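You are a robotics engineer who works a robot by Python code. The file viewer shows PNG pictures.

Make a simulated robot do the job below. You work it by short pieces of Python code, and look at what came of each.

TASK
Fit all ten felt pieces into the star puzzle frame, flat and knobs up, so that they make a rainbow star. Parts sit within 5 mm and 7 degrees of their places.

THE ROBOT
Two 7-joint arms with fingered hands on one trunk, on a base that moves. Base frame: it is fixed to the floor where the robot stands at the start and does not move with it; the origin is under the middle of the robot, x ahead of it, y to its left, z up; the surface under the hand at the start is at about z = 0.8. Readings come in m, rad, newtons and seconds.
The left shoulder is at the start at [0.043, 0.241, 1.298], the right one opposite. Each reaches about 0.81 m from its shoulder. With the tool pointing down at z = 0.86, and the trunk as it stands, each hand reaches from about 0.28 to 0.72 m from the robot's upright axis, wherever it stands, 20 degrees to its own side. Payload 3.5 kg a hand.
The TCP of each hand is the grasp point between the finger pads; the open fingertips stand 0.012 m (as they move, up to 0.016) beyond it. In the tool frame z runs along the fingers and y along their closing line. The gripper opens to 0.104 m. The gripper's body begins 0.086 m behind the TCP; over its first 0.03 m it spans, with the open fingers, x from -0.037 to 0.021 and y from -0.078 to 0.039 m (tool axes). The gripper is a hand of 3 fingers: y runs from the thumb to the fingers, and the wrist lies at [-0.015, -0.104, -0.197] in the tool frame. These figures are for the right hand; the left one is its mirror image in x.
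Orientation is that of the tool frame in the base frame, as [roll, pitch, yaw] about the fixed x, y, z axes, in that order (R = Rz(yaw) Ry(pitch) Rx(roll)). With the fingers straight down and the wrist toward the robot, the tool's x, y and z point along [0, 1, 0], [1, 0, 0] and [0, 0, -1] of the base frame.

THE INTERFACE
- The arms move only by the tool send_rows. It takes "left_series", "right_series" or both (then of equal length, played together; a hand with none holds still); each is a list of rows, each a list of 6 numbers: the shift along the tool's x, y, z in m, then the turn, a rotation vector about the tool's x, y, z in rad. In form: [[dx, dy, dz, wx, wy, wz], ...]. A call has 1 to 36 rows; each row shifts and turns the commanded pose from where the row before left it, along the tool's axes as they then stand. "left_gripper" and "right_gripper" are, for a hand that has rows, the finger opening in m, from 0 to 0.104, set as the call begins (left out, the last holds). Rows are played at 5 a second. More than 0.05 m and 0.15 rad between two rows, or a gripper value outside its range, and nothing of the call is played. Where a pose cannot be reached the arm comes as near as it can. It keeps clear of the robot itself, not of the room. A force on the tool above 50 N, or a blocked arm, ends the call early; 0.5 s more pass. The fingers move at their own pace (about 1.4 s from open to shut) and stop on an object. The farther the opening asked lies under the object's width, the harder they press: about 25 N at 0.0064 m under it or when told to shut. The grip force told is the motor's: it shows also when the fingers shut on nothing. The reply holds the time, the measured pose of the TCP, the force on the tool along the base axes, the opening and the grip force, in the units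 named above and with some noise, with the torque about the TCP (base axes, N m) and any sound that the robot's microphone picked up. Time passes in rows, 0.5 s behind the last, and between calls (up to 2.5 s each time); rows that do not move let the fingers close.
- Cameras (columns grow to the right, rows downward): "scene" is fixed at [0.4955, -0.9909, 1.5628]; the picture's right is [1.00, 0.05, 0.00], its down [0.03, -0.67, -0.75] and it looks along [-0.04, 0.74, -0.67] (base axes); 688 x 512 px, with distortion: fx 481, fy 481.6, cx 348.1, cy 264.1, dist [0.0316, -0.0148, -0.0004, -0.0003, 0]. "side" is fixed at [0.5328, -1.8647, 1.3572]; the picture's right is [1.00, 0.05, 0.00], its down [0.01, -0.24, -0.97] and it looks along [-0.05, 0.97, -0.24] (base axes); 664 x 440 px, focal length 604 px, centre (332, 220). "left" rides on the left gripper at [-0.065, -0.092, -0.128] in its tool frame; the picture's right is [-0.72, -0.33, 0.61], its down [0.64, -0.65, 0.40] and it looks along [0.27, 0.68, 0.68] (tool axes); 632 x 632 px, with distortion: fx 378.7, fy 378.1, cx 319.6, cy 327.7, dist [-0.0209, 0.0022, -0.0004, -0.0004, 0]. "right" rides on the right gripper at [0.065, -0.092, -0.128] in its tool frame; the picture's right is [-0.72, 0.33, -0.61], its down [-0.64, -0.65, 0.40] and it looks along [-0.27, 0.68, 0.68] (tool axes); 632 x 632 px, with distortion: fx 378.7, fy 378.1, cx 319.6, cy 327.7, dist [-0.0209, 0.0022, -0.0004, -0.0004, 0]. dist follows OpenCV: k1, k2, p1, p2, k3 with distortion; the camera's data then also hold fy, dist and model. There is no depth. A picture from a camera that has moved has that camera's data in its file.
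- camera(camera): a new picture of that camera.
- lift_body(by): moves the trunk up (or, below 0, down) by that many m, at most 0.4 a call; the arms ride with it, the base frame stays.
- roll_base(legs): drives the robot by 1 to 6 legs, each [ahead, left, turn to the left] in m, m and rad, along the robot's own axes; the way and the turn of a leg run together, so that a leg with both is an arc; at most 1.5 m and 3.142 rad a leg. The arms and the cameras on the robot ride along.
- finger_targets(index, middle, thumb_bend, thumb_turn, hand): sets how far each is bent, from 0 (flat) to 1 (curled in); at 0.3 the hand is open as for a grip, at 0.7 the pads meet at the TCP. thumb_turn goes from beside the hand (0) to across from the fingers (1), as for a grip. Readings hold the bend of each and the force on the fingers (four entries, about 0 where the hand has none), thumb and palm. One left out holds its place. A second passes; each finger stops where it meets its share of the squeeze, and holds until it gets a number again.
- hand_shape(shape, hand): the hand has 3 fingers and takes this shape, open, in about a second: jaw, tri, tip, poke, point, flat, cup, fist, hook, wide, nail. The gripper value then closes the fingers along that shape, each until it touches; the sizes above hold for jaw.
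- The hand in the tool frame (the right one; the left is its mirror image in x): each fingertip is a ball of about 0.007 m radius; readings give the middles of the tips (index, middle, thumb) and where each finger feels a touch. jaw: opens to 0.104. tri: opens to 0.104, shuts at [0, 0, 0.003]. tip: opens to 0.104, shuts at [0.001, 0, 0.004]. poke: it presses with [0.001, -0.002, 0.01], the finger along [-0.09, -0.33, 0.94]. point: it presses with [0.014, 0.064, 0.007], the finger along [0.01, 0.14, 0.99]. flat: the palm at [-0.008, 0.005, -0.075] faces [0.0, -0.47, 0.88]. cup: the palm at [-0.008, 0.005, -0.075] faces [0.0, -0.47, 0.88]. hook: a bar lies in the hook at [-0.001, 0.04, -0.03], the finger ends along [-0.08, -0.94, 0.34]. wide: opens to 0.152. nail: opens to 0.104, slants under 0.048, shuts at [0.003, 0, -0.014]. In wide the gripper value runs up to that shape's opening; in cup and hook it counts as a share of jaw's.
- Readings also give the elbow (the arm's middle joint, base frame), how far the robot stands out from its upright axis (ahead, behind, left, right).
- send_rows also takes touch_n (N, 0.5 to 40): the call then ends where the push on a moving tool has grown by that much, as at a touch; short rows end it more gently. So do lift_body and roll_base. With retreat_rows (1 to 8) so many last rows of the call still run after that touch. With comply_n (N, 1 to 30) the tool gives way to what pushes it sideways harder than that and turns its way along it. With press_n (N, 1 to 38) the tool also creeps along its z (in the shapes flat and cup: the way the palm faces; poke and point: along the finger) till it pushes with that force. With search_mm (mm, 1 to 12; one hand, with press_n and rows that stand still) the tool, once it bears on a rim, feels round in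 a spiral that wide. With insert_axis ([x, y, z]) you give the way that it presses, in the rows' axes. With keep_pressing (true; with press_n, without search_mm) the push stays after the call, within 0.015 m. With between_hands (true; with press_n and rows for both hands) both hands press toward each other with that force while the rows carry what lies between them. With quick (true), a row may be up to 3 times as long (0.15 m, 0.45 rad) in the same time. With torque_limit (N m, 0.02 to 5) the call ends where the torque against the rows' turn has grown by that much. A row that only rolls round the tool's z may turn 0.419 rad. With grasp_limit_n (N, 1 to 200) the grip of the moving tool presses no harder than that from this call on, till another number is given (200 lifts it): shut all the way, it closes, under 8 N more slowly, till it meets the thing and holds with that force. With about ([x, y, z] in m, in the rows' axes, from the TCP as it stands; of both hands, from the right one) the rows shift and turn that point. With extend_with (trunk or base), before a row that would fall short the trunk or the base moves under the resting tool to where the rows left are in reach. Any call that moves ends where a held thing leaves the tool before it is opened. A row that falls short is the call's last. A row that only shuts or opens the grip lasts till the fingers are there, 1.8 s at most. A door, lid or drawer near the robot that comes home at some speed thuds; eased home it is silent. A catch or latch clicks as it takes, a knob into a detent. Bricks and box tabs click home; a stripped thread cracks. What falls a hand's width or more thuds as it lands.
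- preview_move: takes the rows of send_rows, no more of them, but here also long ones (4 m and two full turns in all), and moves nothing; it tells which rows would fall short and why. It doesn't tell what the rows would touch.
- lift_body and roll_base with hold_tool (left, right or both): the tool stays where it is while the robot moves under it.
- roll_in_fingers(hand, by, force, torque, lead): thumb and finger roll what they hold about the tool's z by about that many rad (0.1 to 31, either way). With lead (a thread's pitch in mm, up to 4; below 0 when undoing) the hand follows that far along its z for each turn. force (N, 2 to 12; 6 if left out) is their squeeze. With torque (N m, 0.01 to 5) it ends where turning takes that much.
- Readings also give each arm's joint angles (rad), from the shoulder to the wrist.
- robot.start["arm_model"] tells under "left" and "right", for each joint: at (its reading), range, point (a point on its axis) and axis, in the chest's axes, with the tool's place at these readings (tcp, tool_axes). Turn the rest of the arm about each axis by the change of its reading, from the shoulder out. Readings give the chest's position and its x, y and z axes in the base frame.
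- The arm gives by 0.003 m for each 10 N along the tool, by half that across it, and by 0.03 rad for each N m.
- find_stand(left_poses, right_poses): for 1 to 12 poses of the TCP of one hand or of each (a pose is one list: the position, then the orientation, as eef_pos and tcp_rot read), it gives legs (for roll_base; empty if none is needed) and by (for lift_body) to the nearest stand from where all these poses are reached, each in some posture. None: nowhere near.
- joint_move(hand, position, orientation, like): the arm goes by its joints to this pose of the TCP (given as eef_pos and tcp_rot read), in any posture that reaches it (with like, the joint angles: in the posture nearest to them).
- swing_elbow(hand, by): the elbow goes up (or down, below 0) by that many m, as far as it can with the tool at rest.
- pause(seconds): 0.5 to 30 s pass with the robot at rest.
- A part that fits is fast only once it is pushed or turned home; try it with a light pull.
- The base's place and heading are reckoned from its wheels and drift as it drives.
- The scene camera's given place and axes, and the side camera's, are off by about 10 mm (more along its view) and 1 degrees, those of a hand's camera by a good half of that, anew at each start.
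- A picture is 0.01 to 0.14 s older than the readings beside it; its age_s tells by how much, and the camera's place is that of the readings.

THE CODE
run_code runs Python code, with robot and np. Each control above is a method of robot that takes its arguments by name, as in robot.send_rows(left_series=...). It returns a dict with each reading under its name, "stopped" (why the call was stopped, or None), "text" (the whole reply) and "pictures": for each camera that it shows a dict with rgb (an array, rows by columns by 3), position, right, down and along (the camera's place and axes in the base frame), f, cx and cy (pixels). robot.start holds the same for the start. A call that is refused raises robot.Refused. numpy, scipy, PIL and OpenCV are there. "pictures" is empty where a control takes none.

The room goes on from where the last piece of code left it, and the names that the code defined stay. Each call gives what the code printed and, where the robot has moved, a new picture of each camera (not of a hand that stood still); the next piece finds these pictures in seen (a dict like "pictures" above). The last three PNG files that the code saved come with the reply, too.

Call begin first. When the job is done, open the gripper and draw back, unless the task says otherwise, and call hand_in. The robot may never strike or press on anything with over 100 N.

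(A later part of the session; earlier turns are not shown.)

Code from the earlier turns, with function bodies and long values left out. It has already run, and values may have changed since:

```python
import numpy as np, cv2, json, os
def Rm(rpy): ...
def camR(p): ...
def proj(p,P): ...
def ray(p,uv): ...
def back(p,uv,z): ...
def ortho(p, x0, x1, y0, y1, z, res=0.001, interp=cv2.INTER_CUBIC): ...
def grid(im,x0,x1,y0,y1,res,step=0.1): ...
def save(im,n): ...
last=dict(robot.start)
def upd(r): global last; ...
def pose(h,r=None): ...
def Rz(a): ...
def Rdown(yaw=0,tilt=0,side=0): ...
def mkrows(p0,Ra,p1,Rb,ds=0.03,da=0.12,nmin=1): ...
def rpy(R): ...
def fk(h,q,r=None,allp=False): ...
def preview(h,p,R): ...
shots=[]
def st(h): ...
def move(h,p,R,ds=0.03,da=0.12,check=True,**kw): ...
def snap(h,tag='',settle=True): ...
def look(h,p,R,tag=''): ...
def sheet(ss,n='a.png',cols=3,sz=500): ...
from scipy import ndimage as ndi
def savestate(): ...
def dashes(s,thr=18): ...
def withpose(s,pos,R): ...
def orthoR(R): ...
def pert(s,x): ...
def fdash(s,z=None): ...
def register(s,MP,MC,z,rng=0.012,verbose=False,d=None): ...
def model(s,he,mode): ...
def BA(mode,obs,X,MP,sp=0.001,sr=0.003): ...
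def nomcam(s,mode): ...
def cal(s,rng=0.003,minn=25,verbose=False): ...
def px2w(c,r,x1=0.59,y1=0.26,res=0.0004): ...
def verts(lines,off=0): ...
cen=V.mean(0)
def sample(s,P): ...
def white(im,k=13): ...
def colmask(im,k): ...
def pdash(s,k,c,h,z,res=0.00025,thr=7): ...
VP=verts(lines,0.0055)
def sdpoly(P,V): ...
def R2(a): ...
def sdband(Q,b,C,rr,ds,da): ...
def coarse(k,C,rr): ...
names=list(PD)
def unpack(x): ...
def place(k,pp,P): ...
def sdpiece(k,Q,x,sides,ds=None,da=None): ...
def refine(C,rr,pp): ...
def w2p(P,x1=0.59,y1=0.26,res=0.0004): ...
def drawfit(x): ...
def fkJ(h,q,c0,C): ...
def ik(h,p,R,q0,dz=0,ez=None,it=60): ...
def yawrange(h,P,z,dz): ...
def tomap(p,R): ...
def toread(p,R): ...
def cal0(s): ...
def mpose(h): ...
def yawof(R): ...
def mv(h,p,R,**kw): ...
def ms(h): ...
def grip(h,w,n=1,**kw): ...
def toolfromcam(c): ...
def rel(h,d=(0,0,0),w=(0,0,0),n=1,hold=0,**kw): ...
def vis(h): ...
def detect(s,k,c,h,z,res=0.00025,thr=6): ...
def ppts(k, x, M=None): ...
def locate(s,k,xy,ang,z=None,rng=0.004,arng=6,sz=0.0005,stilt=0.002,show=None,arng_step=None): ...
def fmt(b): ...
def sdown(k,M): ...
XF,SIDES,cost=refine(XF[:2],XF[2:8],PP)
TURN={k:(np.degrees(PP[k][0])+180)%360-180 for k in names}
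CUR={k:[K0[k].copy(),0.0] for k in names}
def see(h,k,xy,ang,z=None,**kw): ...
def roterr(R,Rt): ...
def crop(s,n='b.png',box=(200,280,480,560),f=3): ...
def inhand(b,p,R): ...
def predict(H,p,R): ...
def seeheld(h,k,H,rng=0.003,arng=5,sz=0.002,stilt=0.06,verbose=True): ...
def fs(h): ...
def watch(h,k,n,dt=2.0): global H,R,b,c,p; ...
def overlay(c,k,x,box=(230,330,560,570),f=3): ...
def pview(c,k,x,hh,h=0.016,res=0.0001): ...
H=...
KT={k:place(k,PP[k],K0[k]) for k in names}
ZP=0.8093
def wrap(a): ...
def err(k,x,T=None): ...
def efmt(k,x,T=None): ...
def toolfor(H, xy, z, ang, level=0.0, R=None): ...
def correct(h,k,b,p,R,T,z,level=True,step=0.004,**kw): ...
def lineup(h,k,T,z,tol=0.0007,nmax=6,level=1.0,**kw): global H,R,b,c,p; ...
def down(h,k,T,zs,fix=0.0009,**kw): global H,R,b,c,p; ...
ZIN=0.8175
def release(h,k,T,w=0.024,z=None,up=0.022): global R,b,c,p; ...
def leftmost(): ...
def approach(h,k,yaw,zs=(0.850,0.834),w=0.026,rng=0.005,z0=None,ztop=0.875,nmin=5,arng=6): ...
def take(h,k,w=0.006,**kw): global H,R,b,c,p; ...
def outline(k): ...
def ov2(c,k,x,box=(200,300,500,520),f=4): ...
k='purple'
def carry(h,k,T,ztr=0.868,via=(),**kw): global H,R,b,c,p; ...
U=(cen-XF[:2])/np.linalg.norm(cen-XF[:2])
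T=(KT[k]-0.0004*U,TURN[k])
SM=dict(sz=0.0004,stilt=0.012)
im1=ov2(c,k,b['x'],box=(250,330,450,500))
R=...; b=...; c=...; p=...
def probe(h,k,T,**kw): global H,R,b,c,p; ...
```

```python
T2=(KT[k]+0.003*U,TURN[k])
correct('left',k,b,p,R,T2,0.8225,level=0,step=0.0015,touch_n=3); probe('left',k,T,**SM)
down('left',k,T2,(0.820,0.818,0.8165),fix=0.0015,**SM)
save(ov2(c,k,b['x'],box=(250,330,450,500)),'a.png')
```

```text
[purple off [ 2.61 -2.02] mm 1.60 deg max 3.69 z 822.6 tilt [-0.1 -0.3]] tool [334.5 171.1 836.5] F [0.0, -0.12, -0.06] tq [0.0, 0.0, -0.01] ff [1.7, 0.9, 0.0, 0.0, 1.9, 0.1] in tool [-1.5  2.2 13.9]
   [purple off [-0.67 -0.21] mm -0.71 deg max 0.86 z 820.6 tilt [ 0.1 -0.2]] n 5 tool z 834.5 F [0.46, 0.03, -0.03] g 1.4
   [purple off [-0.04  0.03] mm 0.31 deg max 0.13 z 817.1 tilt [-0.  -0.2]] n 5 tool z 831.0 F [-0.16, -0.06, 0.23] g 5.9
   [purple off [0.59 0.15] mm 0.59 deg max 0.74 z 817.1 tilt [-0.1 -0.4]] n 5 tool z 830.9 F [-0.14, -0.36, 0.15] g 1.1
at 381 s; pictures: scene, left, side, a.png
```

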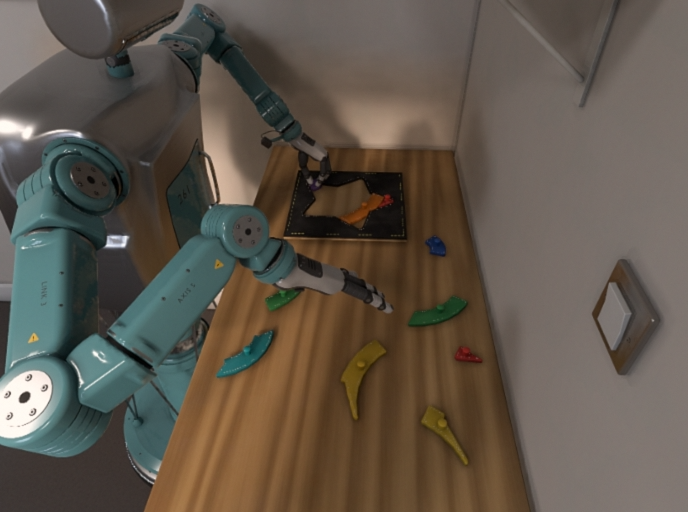

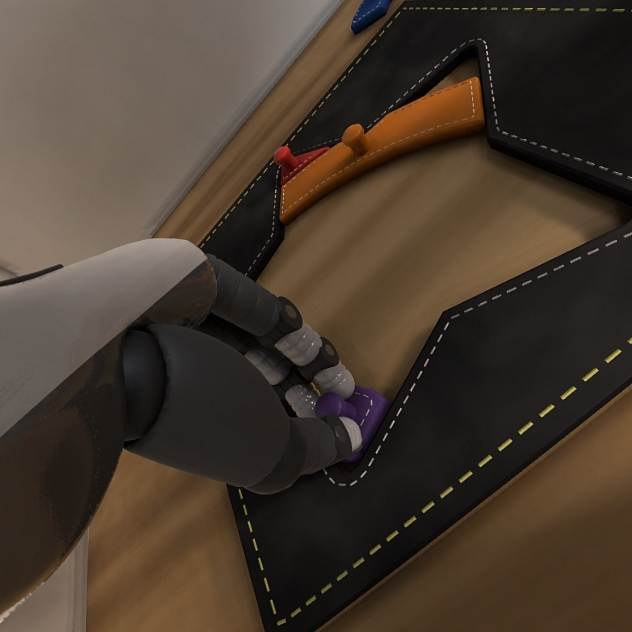

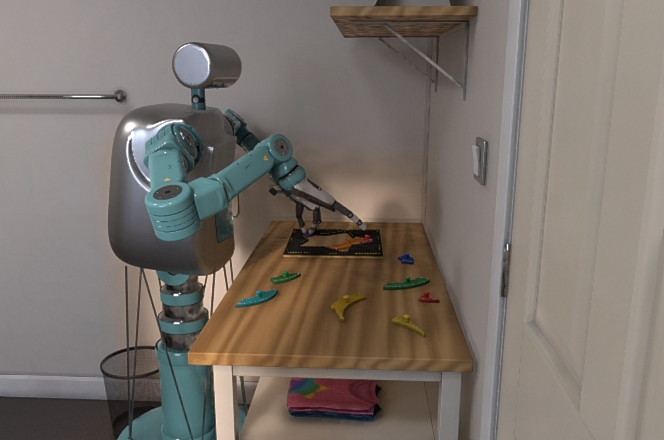

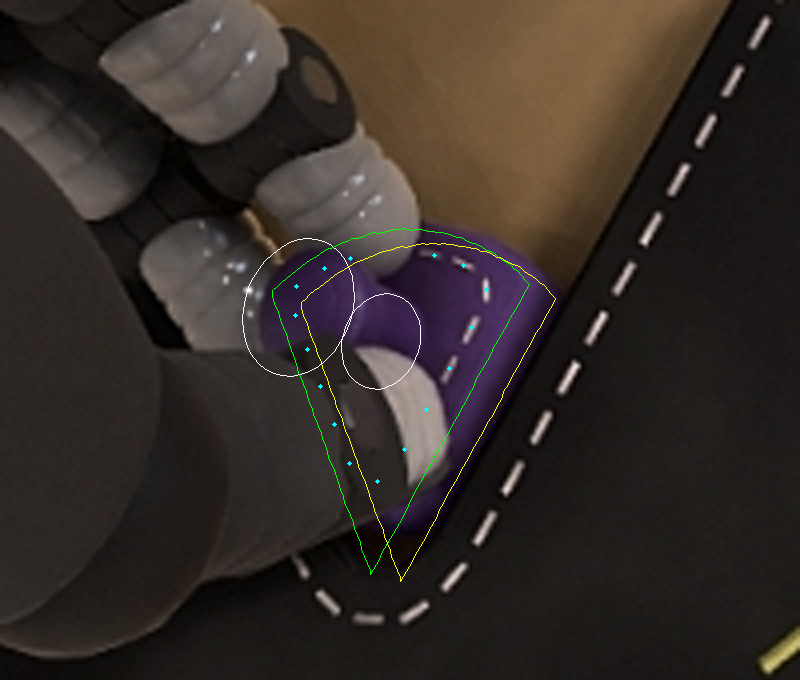

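```python
T=(KT[k],TURN[k])
for s_ in (0.0015,0.0,0.0):
    T2=(KT[k]+s_*U,TURN[k])
    if err(k,b['x'],T2)[0]>0.0006: correct('left',k,b,p,R,T2,0.8175,level=0,step=0.001,touch_n=3)
    probe('left',k,T,**SM)
save(ov2(c,k,b['x'],box=(250,330,450,500)),'a.png')
```

```text
[purple off [ 0.6  -0.94] mm -1.20 deg max 1.43 z 817.2 tilt [-0.1 -0.3]] tool [333.  172.1 830.9] F [-0.02, -0.32, 0.39] tq [0.0, 0.01, 0.01] ff [2.5, 1.6, 0.0, 0.0, 2.4, 0.0] in tool [-1.7  2.  13.7]
   [purple off [0.29 0.23] mm 0.37 deg max 0.44 z 817.2 tilt [-0.1 -0.3]] tool [332.1 173.1 830.9] F [0.28, 0.0, -0.16] tq [-0.02, -0.01, -0.01] ff [2.7, 1.7, 0.0, 0.0, 2.7, 0.1] in tool [-1.5  2.5 13.7]
   [purple off [0.04 0.29] mm 0.40 deg max 0.39 z 817.3 tilt [-0.1 -0.3]] tool [332.1 173.1 830.9] F [0.05, -0.04, 0.14] tq [0.0, -0.02, -0.01] ff [3.0, 1.5, 0.0, 0.0, 3.8, 0.1] in tool [-1.4  2.2 13.6]
at 387 s; pictures: scene, side, a.png
```

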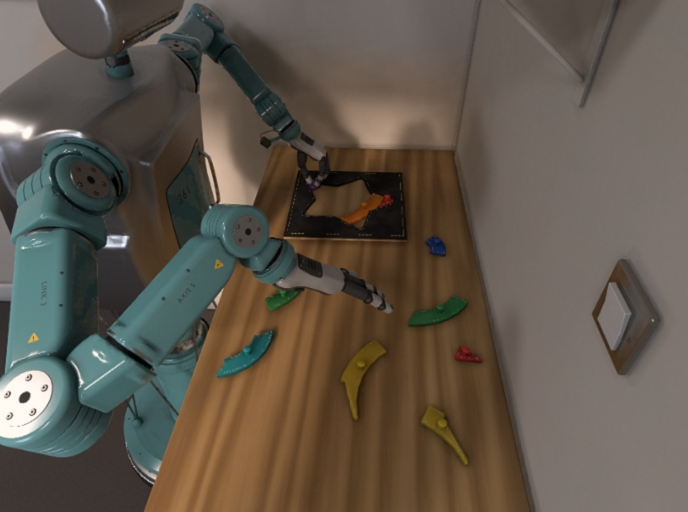

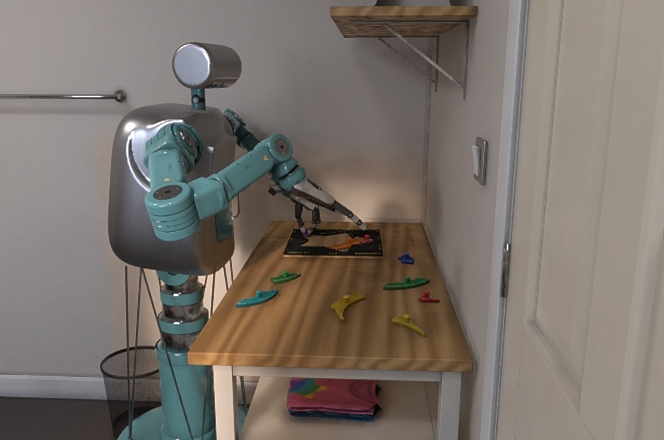

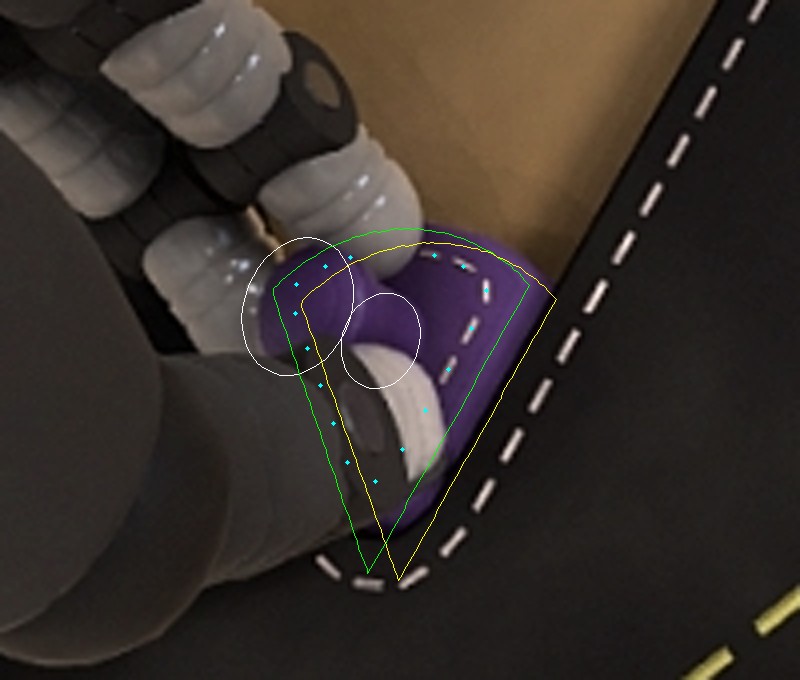

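```python
release('left',k,T)
mv('left',[0.37,0.12,0.885],Rdown(25)); c,b,p,R=see('left',k,*CUR[k],ZIN); print(efmt(k,b['x'],T),fmt(b)); CUR[k]=[b['x'][:2],np.degrees(b['x'][3])]
save(ortho(c,0.29,0.40,0.10,0.22,0.8165,0.00015),'b.png')
def stage(h,k,xy,ang,via=(),**kw):
    global c,b,p,R,H
    T=(np.array(xy),ang); carry(h,k,T,via=via,**kw)
    correct(h,k,b,p,R,T,ZP+0.007,level=0,step=0.006,touch_n=4); c,b,p,R,H=seeheld(h,k,H,arng=10,**kw)
    down(h,k,T,(ZP+0.0005,),fix=1,**kw); release(h,k,T,z=ZP)
k='blue'; mv('left',[0.55,-0.02,0.885],Rdown(15))
c,b,p,R=approach('left',k,15); take('left',k,w=0.005,sz=0.0007,stilt=0.02); save(ov2(c,k,b['x'],box=(250,300,500,520)),'a.png')
stage('left',k,(0.47,-0.16),TURN[k],sz=0.0007,stilt=0.02)
```

```text
open [purple off [0.02 0.47] mm 0.43 deg max 0.58 z 817.2 tilt [-0.7 -3.1]] n 7    w=0.0215 g=0.1 tips=[[-9.3, 18.8, 5.3], [8.8, 19.0, 3.7], [0.3, -19.0, 3.0]] ff=[0.0, 0.0, 0.1, 0.1, 0.0, 0.0] bend=[0.6, 0.61, 0.62, 1.0] t=389.8
  up   [purple off [-0.34  0.4 ] mm 1.18 deg max 0.83 z 817.5 tilt [-0.4 -1.8]] n 7
Traceback (most recent call last):
  File "code56", line 3, in <module>
    mv('left',[0.37,0.12,0.885],Rdown(25)); c,b,p,R=see('left',k,*CUR[k],ZIN); print(efmt(k,b['x'],T),fmt(b)); CUR[k]=[b['x'][:2],np.degrees(b['x'][3])]
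    ~~^^^^^^^^^^^^^^^^^^^^^^^^^^^^^^^^^^^^
  File "code29", line 11, in mv
    def mv(h,p,R,**kw): return move(h,*toread(p,R),**kw)
                               ~~~~^^^^^^^^^^^^^^^^^^^^^
  File "code5", line 10, in move
    if 'every row is in reach' not in pr['text']: raise RuntimeError(pr['text'])
                                                  ^^^^^^^^^^^^^^^^^^^^^^^^^^^^^^
RuntimeError: left hand would fall short: row 3, 4 (row 3: joint 4 at its end (1 is at the shoulder); short by 0.007 m and 0.052 rad; the last pose is in reach with the trunk moved by 0.05 m; with extend_with the robot looks for a place from which the rows are in reach)
left fingertips at the last pose, as now bent (base frame): [[0.39, 0.117, 0.881], [0.383, 0.133, 0.882], [0.352, 0.109, 0.883]]
at 392 s; pictures: scene, left, side
```

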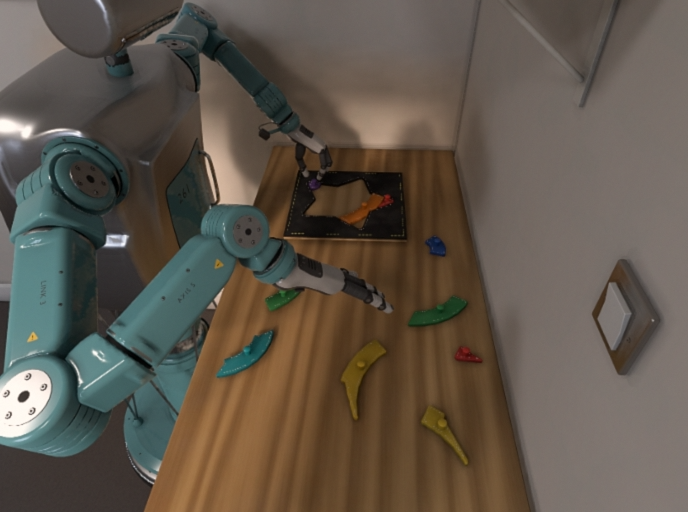

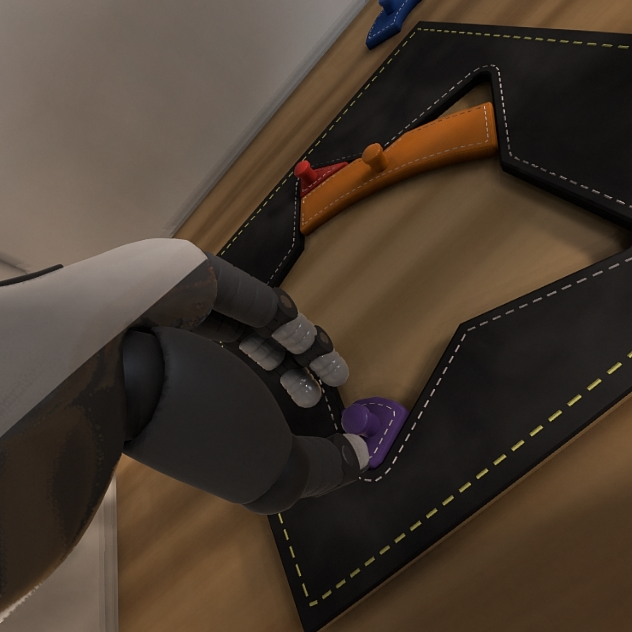

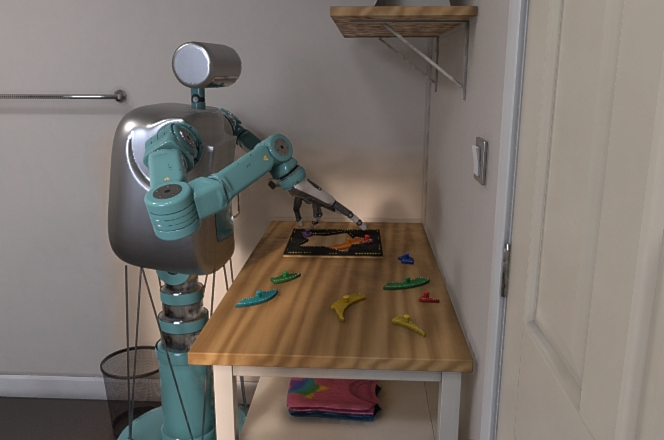

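```python
rel('left',(0,0,0.015),n=2)
mv('left',[0.42,0.13,0.88],Rdown(15)); c,b,p,R=see('left',k,*CUR[k],ZIN); print(efmt(k,b['x'],T) if b else None,fmt(b))
def stage(h,k,xy,ang,via=(),**kw):
    global c,b,p,R,H
    T=(np.array(xy),ang); carry(h,k,T,via=via,**kw)
    correct(h,k,b,p,R,T,ZP+0.007,level=0,step=0.006,touch_n=4); c,b,p,R,H=seeheld(h,k,H,arng=10,**kw)
    down(h,k,T,(ZP+0.0005,),fix=1,**kw); release(h,k,T,z=ZP)
k='blue'; mv('left',[0.55,-0.02,0.885],Rdown(15))
c,b,p,R=approach('left',k,15); take('left',k,w=0.005,sz=0.0007,stilt=0.02); save(ov2(c,k,b['x'],box=(250,300,500,520)),'a.png')
stage('left',k,(0.47,-0.16),TURN[k],sz=0.0007,stilt=0.02)
```

```text
None None
  see xyz=[663.08 -69.8  808.38] ang=-0.17 tilt=[-0.04 -0.04] n=23/31 rms=0.24 sd=[0.15 0.17 0.38],[0.14 0.12 0.12] tool [663.1 -71.8 850.3] nfit 0
  see xyz=[663.23 -70.39 808.46] ang=0.10 tilt=[ 0.01 -0.01] n=20/28 rms=0.37 sd=[0.2  0.19 0.42],[0.17 0.11 0.11] tool [662.5 -71.1 833.7] nfit 0
  see xyz=[662.63 -70.04 808.46] ang=-0.23 tilt=[-0.02 -0.02] n=18/25 rms=0.25 sd=[0.17 0.17 0.35],[0.13 0.11 0.11] tool [660.5 -69.7 823.2] knob in tool [-0.9  2.1 14.7]
left p=[660.7 -70.  823.3] yaw=15.05 z-axis=[-0.007  0.002] F=[-0.1, -0.5, -0.9] w=0.0244 g=0.1 el=[0.36 0.09 1.12] q=[ 1.51  0.28 -1.82  1.08  0.86 -1.01  1.4 ]
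  held xyz=[667.26 -69.89 809.87] ang=-5.86 tilt=[0.33 2.24] n=15/17 rms=0.30 sd=[0.34 0.25 0.6 ],[0.35 0.78 0.66] | in tool [-2.2  6.4 15.1] rel yaw -20.99 nfit 0
   w=0.0078 g=7.0 tips=[[-10.1, 13.9, 3.9], [9.1, 5.4, 1.8], [-1.2, -6.8, 1.0]] ff=[9.3, 9.3, 0.0, 0.0, 1.7, 0.0] bend=[0.64, 0.71, 0.67, 1.0] t=406.8
  held xyz=[665.36 -69.6  817.3 ] ang=-5.12 tilt=[-0.92  2.38] n=16/18 rms=0.27 sd=[0.32 0.25 0.47],[0.29 0.54 0.56] | in tool [-1.9  4.5 15.5] rel yaw -20.15 nfit 0
   w=0.0068 g=7.4 tips=[[-8.7, 13.4, 3.8], [8.7, 7.5, 2.8], [0.2, -8.1, 1.9]] ff=[5.9, 4.3, 0.0, 0.1, 2.3, 0.0] bend=[0.65, 0.7, 0.68, 1.0] t=410.5
  place yaw -33.4
  held xyz=[ 469.86 -160.71  852.76] ang=-55.04 tilt=[1.9  1.04] n=15/20 rms=0.32 sd=[0.38 0.12 0.62],[0.34 0.7  0.84] | in tool [-1.5  4.6 15.8] rel yaw -21.90 nfit 0
  held xyz=[ 468.41 -159.46  817.6 ] ang=-48.93 tilt=[-2.33 -0.29] n=17/20 rms=0.31 sd=[0.31 0.09 0.47],[0.3  0.59 0.71] | in tool [-1.6  2.9 15.1] rel yaw -16.80 nfit 0
   [blue off [-1.96  0.4 ] mm 4.08 deg max 4.14 z 810.5 tilt [-0.3  0.8]] n 16 tool z 825.1 F [-0.21, 0.38, -0.52] g 4.8
  open [blue off [-1.59  0.69] mm 6.78 deg max 5.52 z 808.9 tilt [-0.4 -0.8]] n 16    w=0.0231 g=0.0 tips=[[-9.3, 19.1, 4.0], [9.2, 18.5, 3.4], [-0.2, -19.0, 3.5]] ff=[0.0, 0.0, 0.0, 0.0, 0.1, 0.1] bend=[0.61, 0.61, 0.61, 1.0] t=422.9
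  up   [blue off [-1.68  0.61] mm 6.34 deg max 5.29 z 809.3 tilt [-0.8 -0.1]] n 22
at 425 s; pictures: scene, left, side, a.png
```

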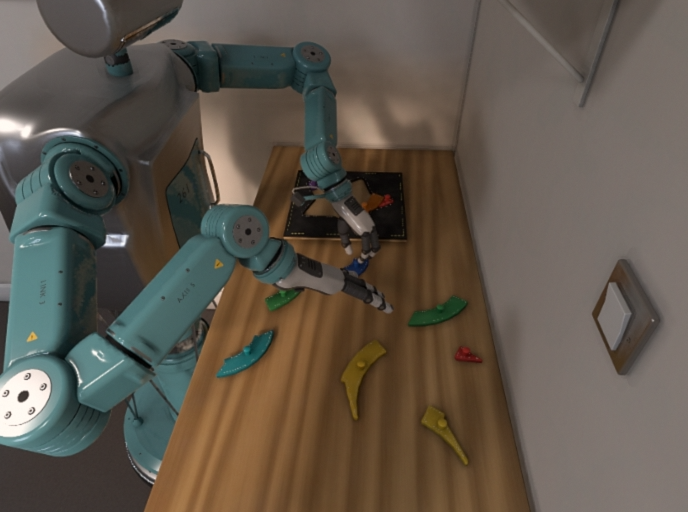

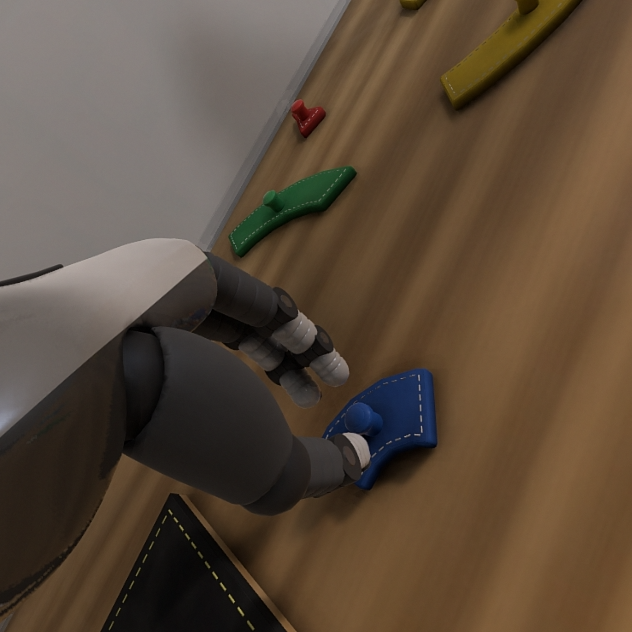

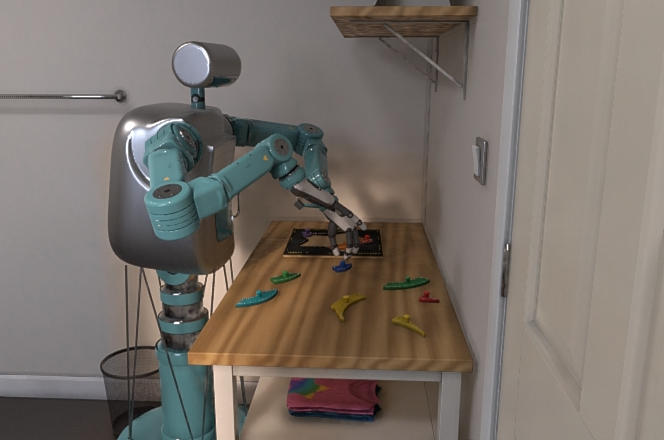

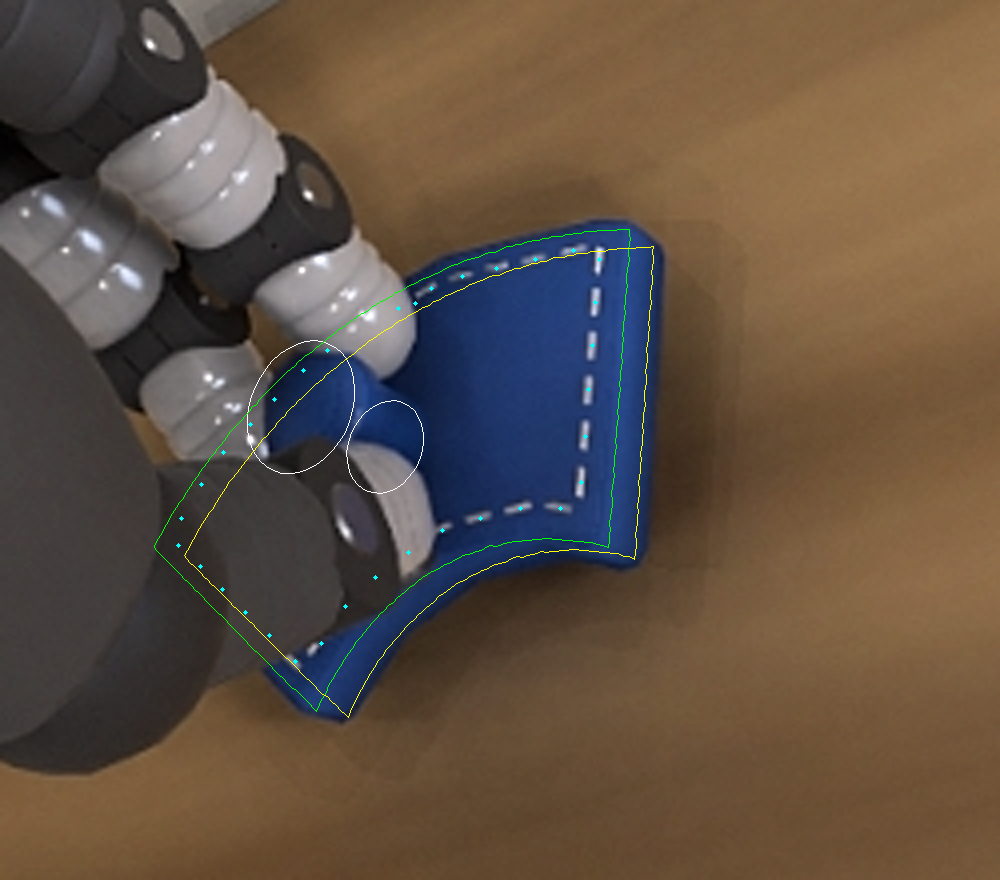

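```python
savestate()
def outline(k):
    g=np.arange(-0.125,0.125,0.0002); G=np.stack(np.meshgrid(g,g,indexing='ij'),-1); m=(sdown(k,G.reshape(-1,2)).reshape(G.shape[:2])>-0.0035)
    m=cv2.morphologyEx(m.astype(np.uint8),cv2.MORPH_OPEN,cv2.getStructuringElement(cv2.MORPH_ELLIPSE,(17,17)))
    lab,n=ndi.label(m); m=lab==lab[625,625]
    cs,_=cv2.findContours(m.astype(np.uint8),cv2.RETR_EXTERNAL,cv2.CHAIN_APPROX_NONE); cc=cs[0][:,0,:]; return np.c_[g[cc[:,1]],g[cc[:,0]]][::3]
OL={kk:outline(kk) for kk in names}
PLACED=['orange','redL','purple']
def olw(k,xy,a): return OL[k]@R2(np.radians(a)).T+xy
def freemap(skip=()):
    res=0.0001; m=np.zeros((3000,3000),np.uint8); f=lambda P:np.round(w2p(P,res=res)*16).astype(np.int32)
    cv2.fillPoly(m,[f(VP)],1,shift=4)
    for j in PLACED:
        if j not in skip: cv2.fillPoly(m,[f(olw(j,*CUR[j]))],0,shift=4)
    return (cv2.distanceTransform(m,cv2.DIST_L2,5)-cv2.distanceTransform(1-m,cv2.DIST_L2,5))*res
def clear(k,xy,a,D):
    q=w2p(olw(k,xy,a),res=0.0001); return ndi.map_coordinates(D,[q[:,1],q[:,0]],order=1).min()
def entry(k,rmax=0.004,amax=2,pen=0.1):
    D=freemap((k,)); best=None; g=np.arange(-rmax,rmax+1e-9,0.00025)
    for a in np.arange(-amax,amax+.01,0.5):
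        for dx in g:
            for dy in g:
                r=np.hypot(dx,dy)
                if r>rmax: continue
                cl=clear(k,KT[k]+[dx,dy],TURN[k]+a,D); sc=cl-pen*r-0.00005*abs(a)
                if best is None or sc>best[0]: best=(sc,cl,np.array([dx,dy]),a)
    print('  entry',k,'shift',(best[2]*1000).round(2),'turn',best[3],'clearance %.2f (at place %.2f)'%(best[1]*1000,1000*clear(k,KT[k],TURN[k],D)))
    return (KT[k]+best[2],TURN[k]+best[3])
rel('left',(0,0,0.02),n=2)
r=upd(robot.lift_body(by=0.04)); print(r['stopped'],last['chest position'])
k='blue'; TE=entry(k)
c,b,p,R=approach('left',k,45); take('left',k,w=0.007,sz=0.0007,stilt=0.02); save(ov2(c,k,b['x'],box=(250,300,500,520)),'a.png')
```

```text
None [0.0399, -0.2107, 1.2289]
  entry blue shift [ 3.   -2.25] turn 0.0 clearance 3.29 (at place 1.36)
  see xyz=[ 469.6  -159.89  809.4 ] ang=-46.69 tilt=[-0.06  0.01] n=27/37 rms=0.30 sd=[0.05 0.18 0.29],[0.11 0.13 0.11] tool [ 464.9 -160.9  850.1] nfit 40
  see xyz=[ 469.91 -159.8   809.32] ang=-46.79 tilt=[-0.05  0.07] n=24/31 rms=0.35 sd=[0.05 0.2  0.29],[0.12 0.12 0.14] tool [ 469.1 -160.5  834.4] nfit 38
  see xyz=[ 469.65 -159.88  809.37] ang=-46.68 tilt=[-0.03 -0.02] n=16/24 rms=0.32 sd=[0.06 0.22 0.32],[0.13 0.11 0.11] tool [ 468.6 -161.   822.3] knob in tool [ 0.1  1.5 12.9]
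left p=[ 468.6 -160.6  821.9] yaw=44.73 z-axis=[ 0.005 -0.004] F=[-0.6, 0.3, 1.8] w=0.0255 g=0.1 el=[0.3  0.04 1.04] q=[ 1.01  0.13 -1.45  1.51  0.34 -1.87  2.04]
  held xyz=[ 470.81 -158.39  810.23] ang=-45.05 tilt=[-2.97  0.35] n=15/16 rms=0.36 sd=[0.13 0.44 0.55],[0.36 0.87 0.63] | in tool [ 0.1  3.1 12.5] rel yaw -89.88 nfit 31
   w=0.0109 g=15.3 tips=[[-9.1, 8.8, 3.1], [9.3, 11.3, 3.0], [-0.1, -8.1, 1.0]] ff=[6.0, 9.8, 0.0, 0.1, 12.0, 0.0] bend=[0.7, 0.67, 0.67, 1.0] t=438.2
  held xyz=[ 471.48 -158.81  820.96] ang=-39.38 tilt=[-4.17  0.86] n=14/15 rms=0.17 sd=[0.12 0.36 0.47],[0.29 0.71 0.51] | in tool [ 0.2  3.1 11.7] rel yaw -84.14 nfit 38
   w=0.011 g=15.7 tips=[[-8.7, 7.4, 2.7], [9.5, 12.1, 3.1], [-0.9, -7.3, 0.9]] ff=[5.2, 9.0, 0.1, 0.0, 10.8, 0.0] bend=[0.7, 0.67, 0.67, 1.0] t=441.7
at 442 s; pictures: scene, right, left, side, a.png
```

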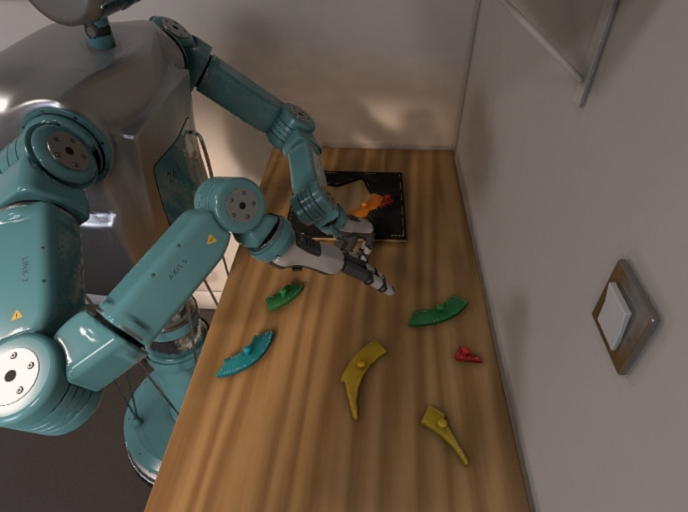

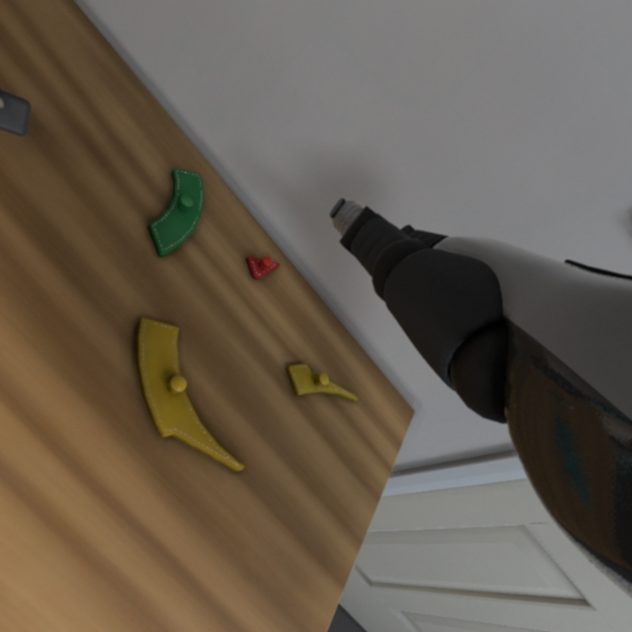

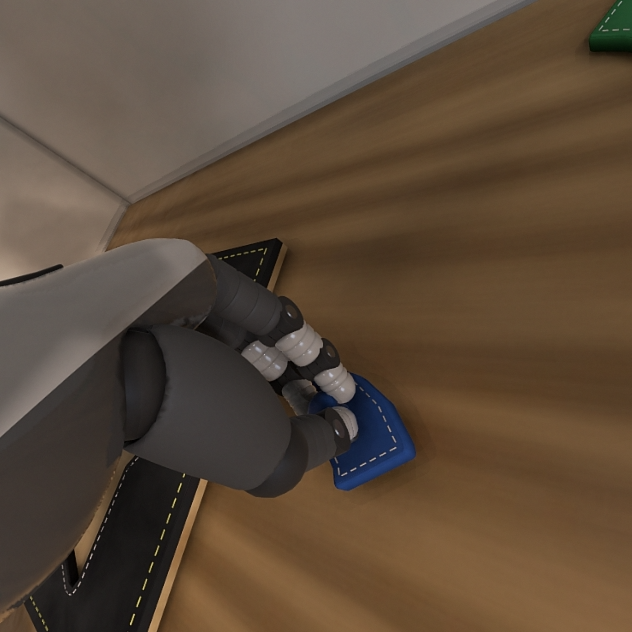

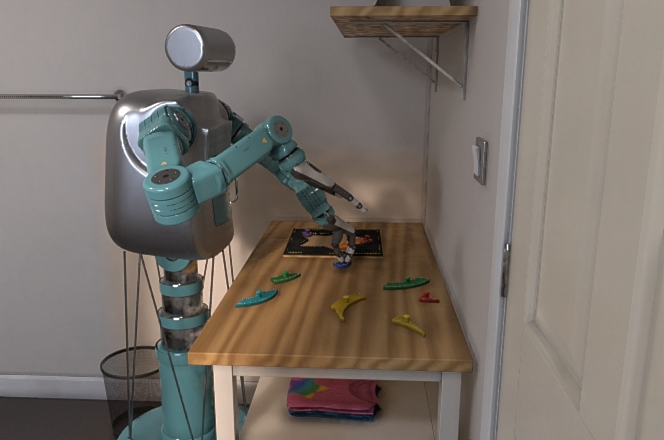

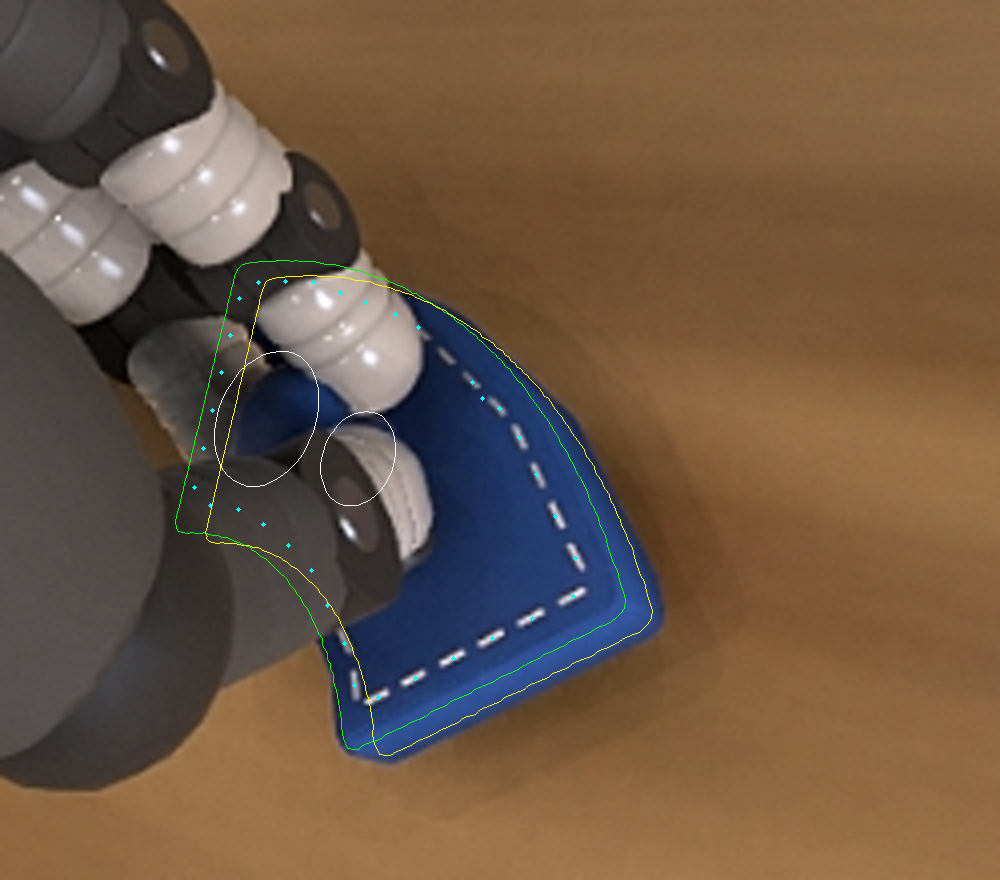

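```python
T=(KT[k],TURN[k]); MM=dict(sz=0.001,stilt=0.06)
carry('left',k,TE,via=[([0.45,0.0,0.872],Rdown(35))],ztr=0.866,**MM); print(ms('left'),fs('left'))
lineup('left',k,TE,0.838,tol=0.002,level=0.8,**MM); lineup('left',k,TE,0.8285,tol=0.0012,level=0.6,**MM); print(ms('left'),fs('left'))
save(ov2(c,k,b['x']),'a.png')
```

```text
place yaw 30.5
  held xyz=[363.18 150.   855.9 ] ang=-53.42 tilt=[-3.49  2.83] n=14/15 rms=0.19 sd=[0.13 0.36 0.48],[0.27 0.72 0.55] | in tool [ 0.5  2.6 11.8] rel yaw -84.08 nfit 125
left p=[360.3 148.8 868.2] yaw=30.69 z-axis=[-0.002  0.004] F=[-0.1, -0.8, 1.2] w=0.0094 g=9.0 el=[0.12 0.32 1.17] q=[ 0.88  1.38 -1.43  2.37  0.32 -1.34  1.8 ]    w=0.0094 g=9.0 tips=[[-8.8, 8.4, 2.6], [9.5, 12.1, 3.1], [-0.6, -8.0, 0.8]] ff=[4.9, 8.5, 0.1, 0.0, 6.9, 0.0] bend=[0.7, 0.67, 0.67, 1.0] t=448.1
   [blue off [-0.81  0.17] mm -8.96 deg max 6.00 z 838.0 tilt [ 1.6 -0.1]] n 14 nfit 122 F [0.1, 0.2, -0.4]
   [blue off [ 0.12 -1.44] mm 2.48 deg max 2.59 z 836.9 tilt [-1.2 -0.1]] n 15 nfit 127 F [0.1, -0.1, -0.4]
   [blue off [0.06 0.71] mm 1.64 deg max 1.52 z 838.7 tilt [-0.1  2.2]] n 15 nfit 128 F [-0.2, -0.2, 0.0]
   [blue off [ 0.39 -0.63] mm -0.73 deg max 1.16 z 829.2 tilt [-1.6  1.9]] n 15 nfit 125 F [-1.0, -0.3, 0.2]
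left p=[361.  146.1 842.5] yaw=35.20 z-axis=[0.055 0.045] F=[-1.0, -0.3, 0.2] w=0.0085 g=6.6 el=[0.13 0.31 1.14] q=[ 0.85  1.29 -1.52  2.33  0.16 -1.44  1.95]    w=0.0085 g=6.6 tips=[[-8.2, 10.6, 3.9], [9.1, 12.3, 4.3], [-1.0, -9.4, 1.6]] ff=[2.9, 4.5, 0.0, 0.0, 5.6, 0.0] bend=[0.68, 0.66, 0.67, 1.0] t=455.2
at 455 s; pictures: scene, left, side, a.png
```

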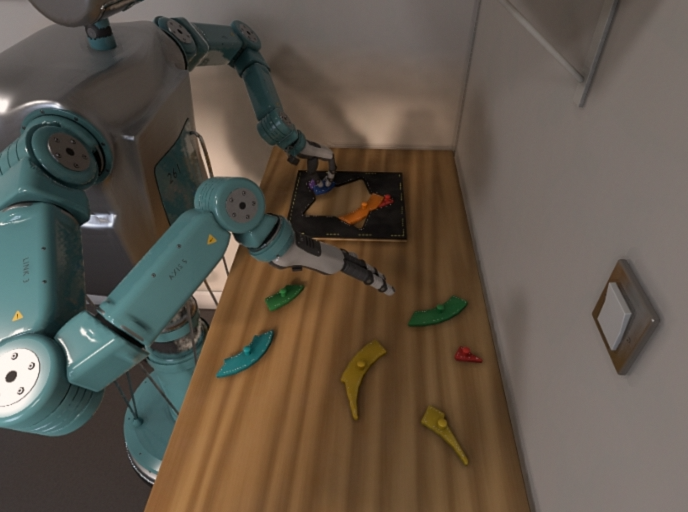

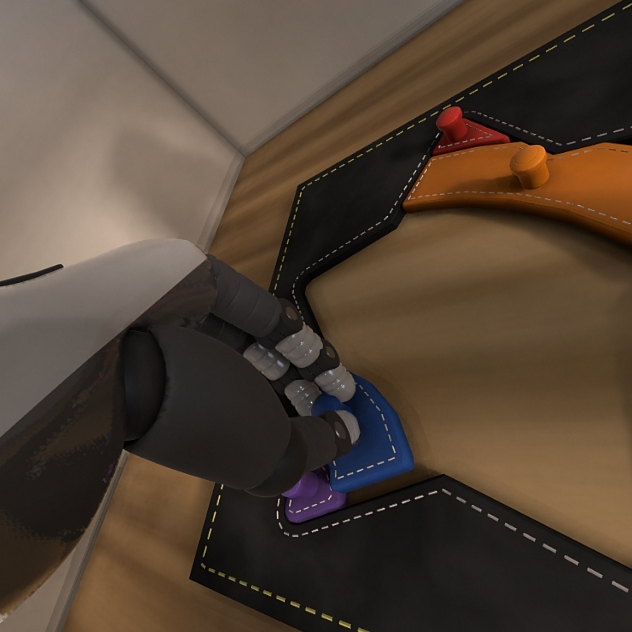

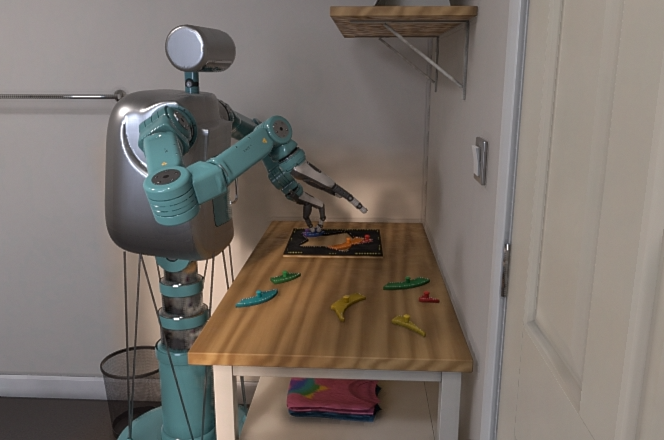

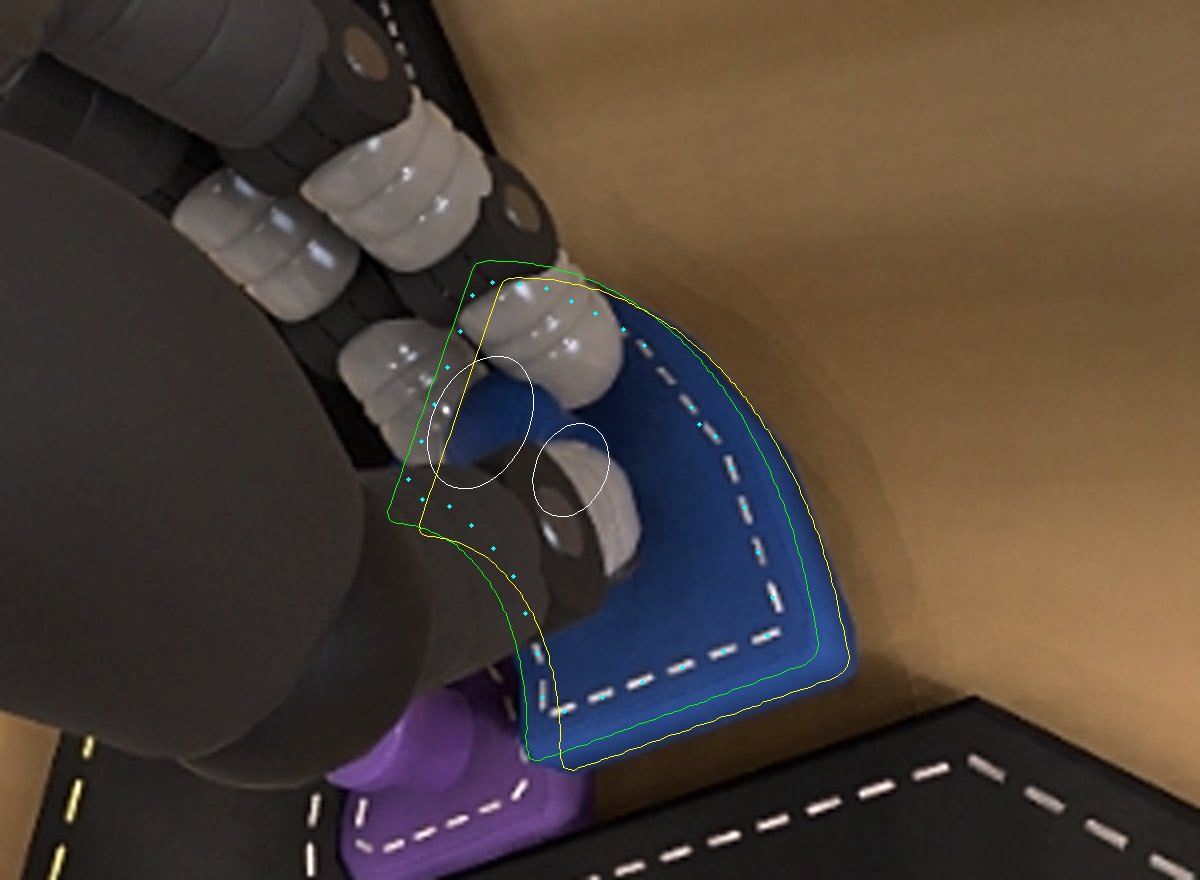

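```python
def slide(h,k,T,z=0.818,tol=0.0007,nmax=5,**kw):
    global c,b,p,R,H
    for i in range(nmax):
        if err(k,b['x'],T)[0]<tol: return True
        r=correct(h,k,b,p,R,T,z,level=0,step=0.001,touch_n=3); upd(robot.pause(seconds=0.5)); F=last[h+'_mean force']
        c,b,p,R,H=seeheld(h,k,H,arng=8,verbose=False,**kw); print('  slide',efmt(k,b['x'],T),'n',b['n'],'F',F,'g',last[h+'_grasp_force'])
        if r['stopped'] or np.linalg.norm(F)>2.5: return False
    return err(k,b['x'],T)[0]<tol
correct('left',k,b,p,R,TE,0.824,level=0.8,step=0.002,touch_n=3); probe('left',k,TE,**MM)
down('left',k,TE,(0.8205,0.8182),fix=0.0015,**MM)
T=(KT[k]-0.0003*U,TURN[k])
if b['x'][2]<0.8195: slide('left',k,T,**MM)
save(ov2(c,k,b['x']),'a.png')
```

```text
[blue off [0.15 0.34] mm -0.70 deg max 0.67 z 823.3 tilt [1.  0.1]] tool [360.7 147.4 835.9] F [0.17, 0.44, -0.12] tq [-0.01, 0.02, 0.0] ff [2.9, 4.9, 0.1, 0.0, 5.5, 0.0] in tool [-0.   1.5 12.9]
   [blue off [-0.12  1.13] mm -0.51 deg max 1.38 z 820.8 tilt [ 2.  -0.6]] n 15 tool z 833.5 F [0.36, -1.54, 0.63] g 4.7
   [blue off [-0.18  1.02] mm 0.28 deg max 1.18 z 818.7 tilt [-0.5  0.9]] n 15 tool z 831.3 F [-0.25, -0.35, -0.22] g 7.8
  slide [blue off [ 1.39 -0.92] mm -0.22 deg max 1.79 z 818.0 tilt [-1.7  0. ]] n 15 F [1.16, 0.38, 1.49] g 9.8
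  slide [blue off [ 0.13 -0.48] mm -0.94 deg max 1.02 z 818.0 tilt [-2.1  0.1]] n 15 F [0.61, -1.81, 2.23] g 11.0
at 466 s; pictures: scene, left, side, a.png
```

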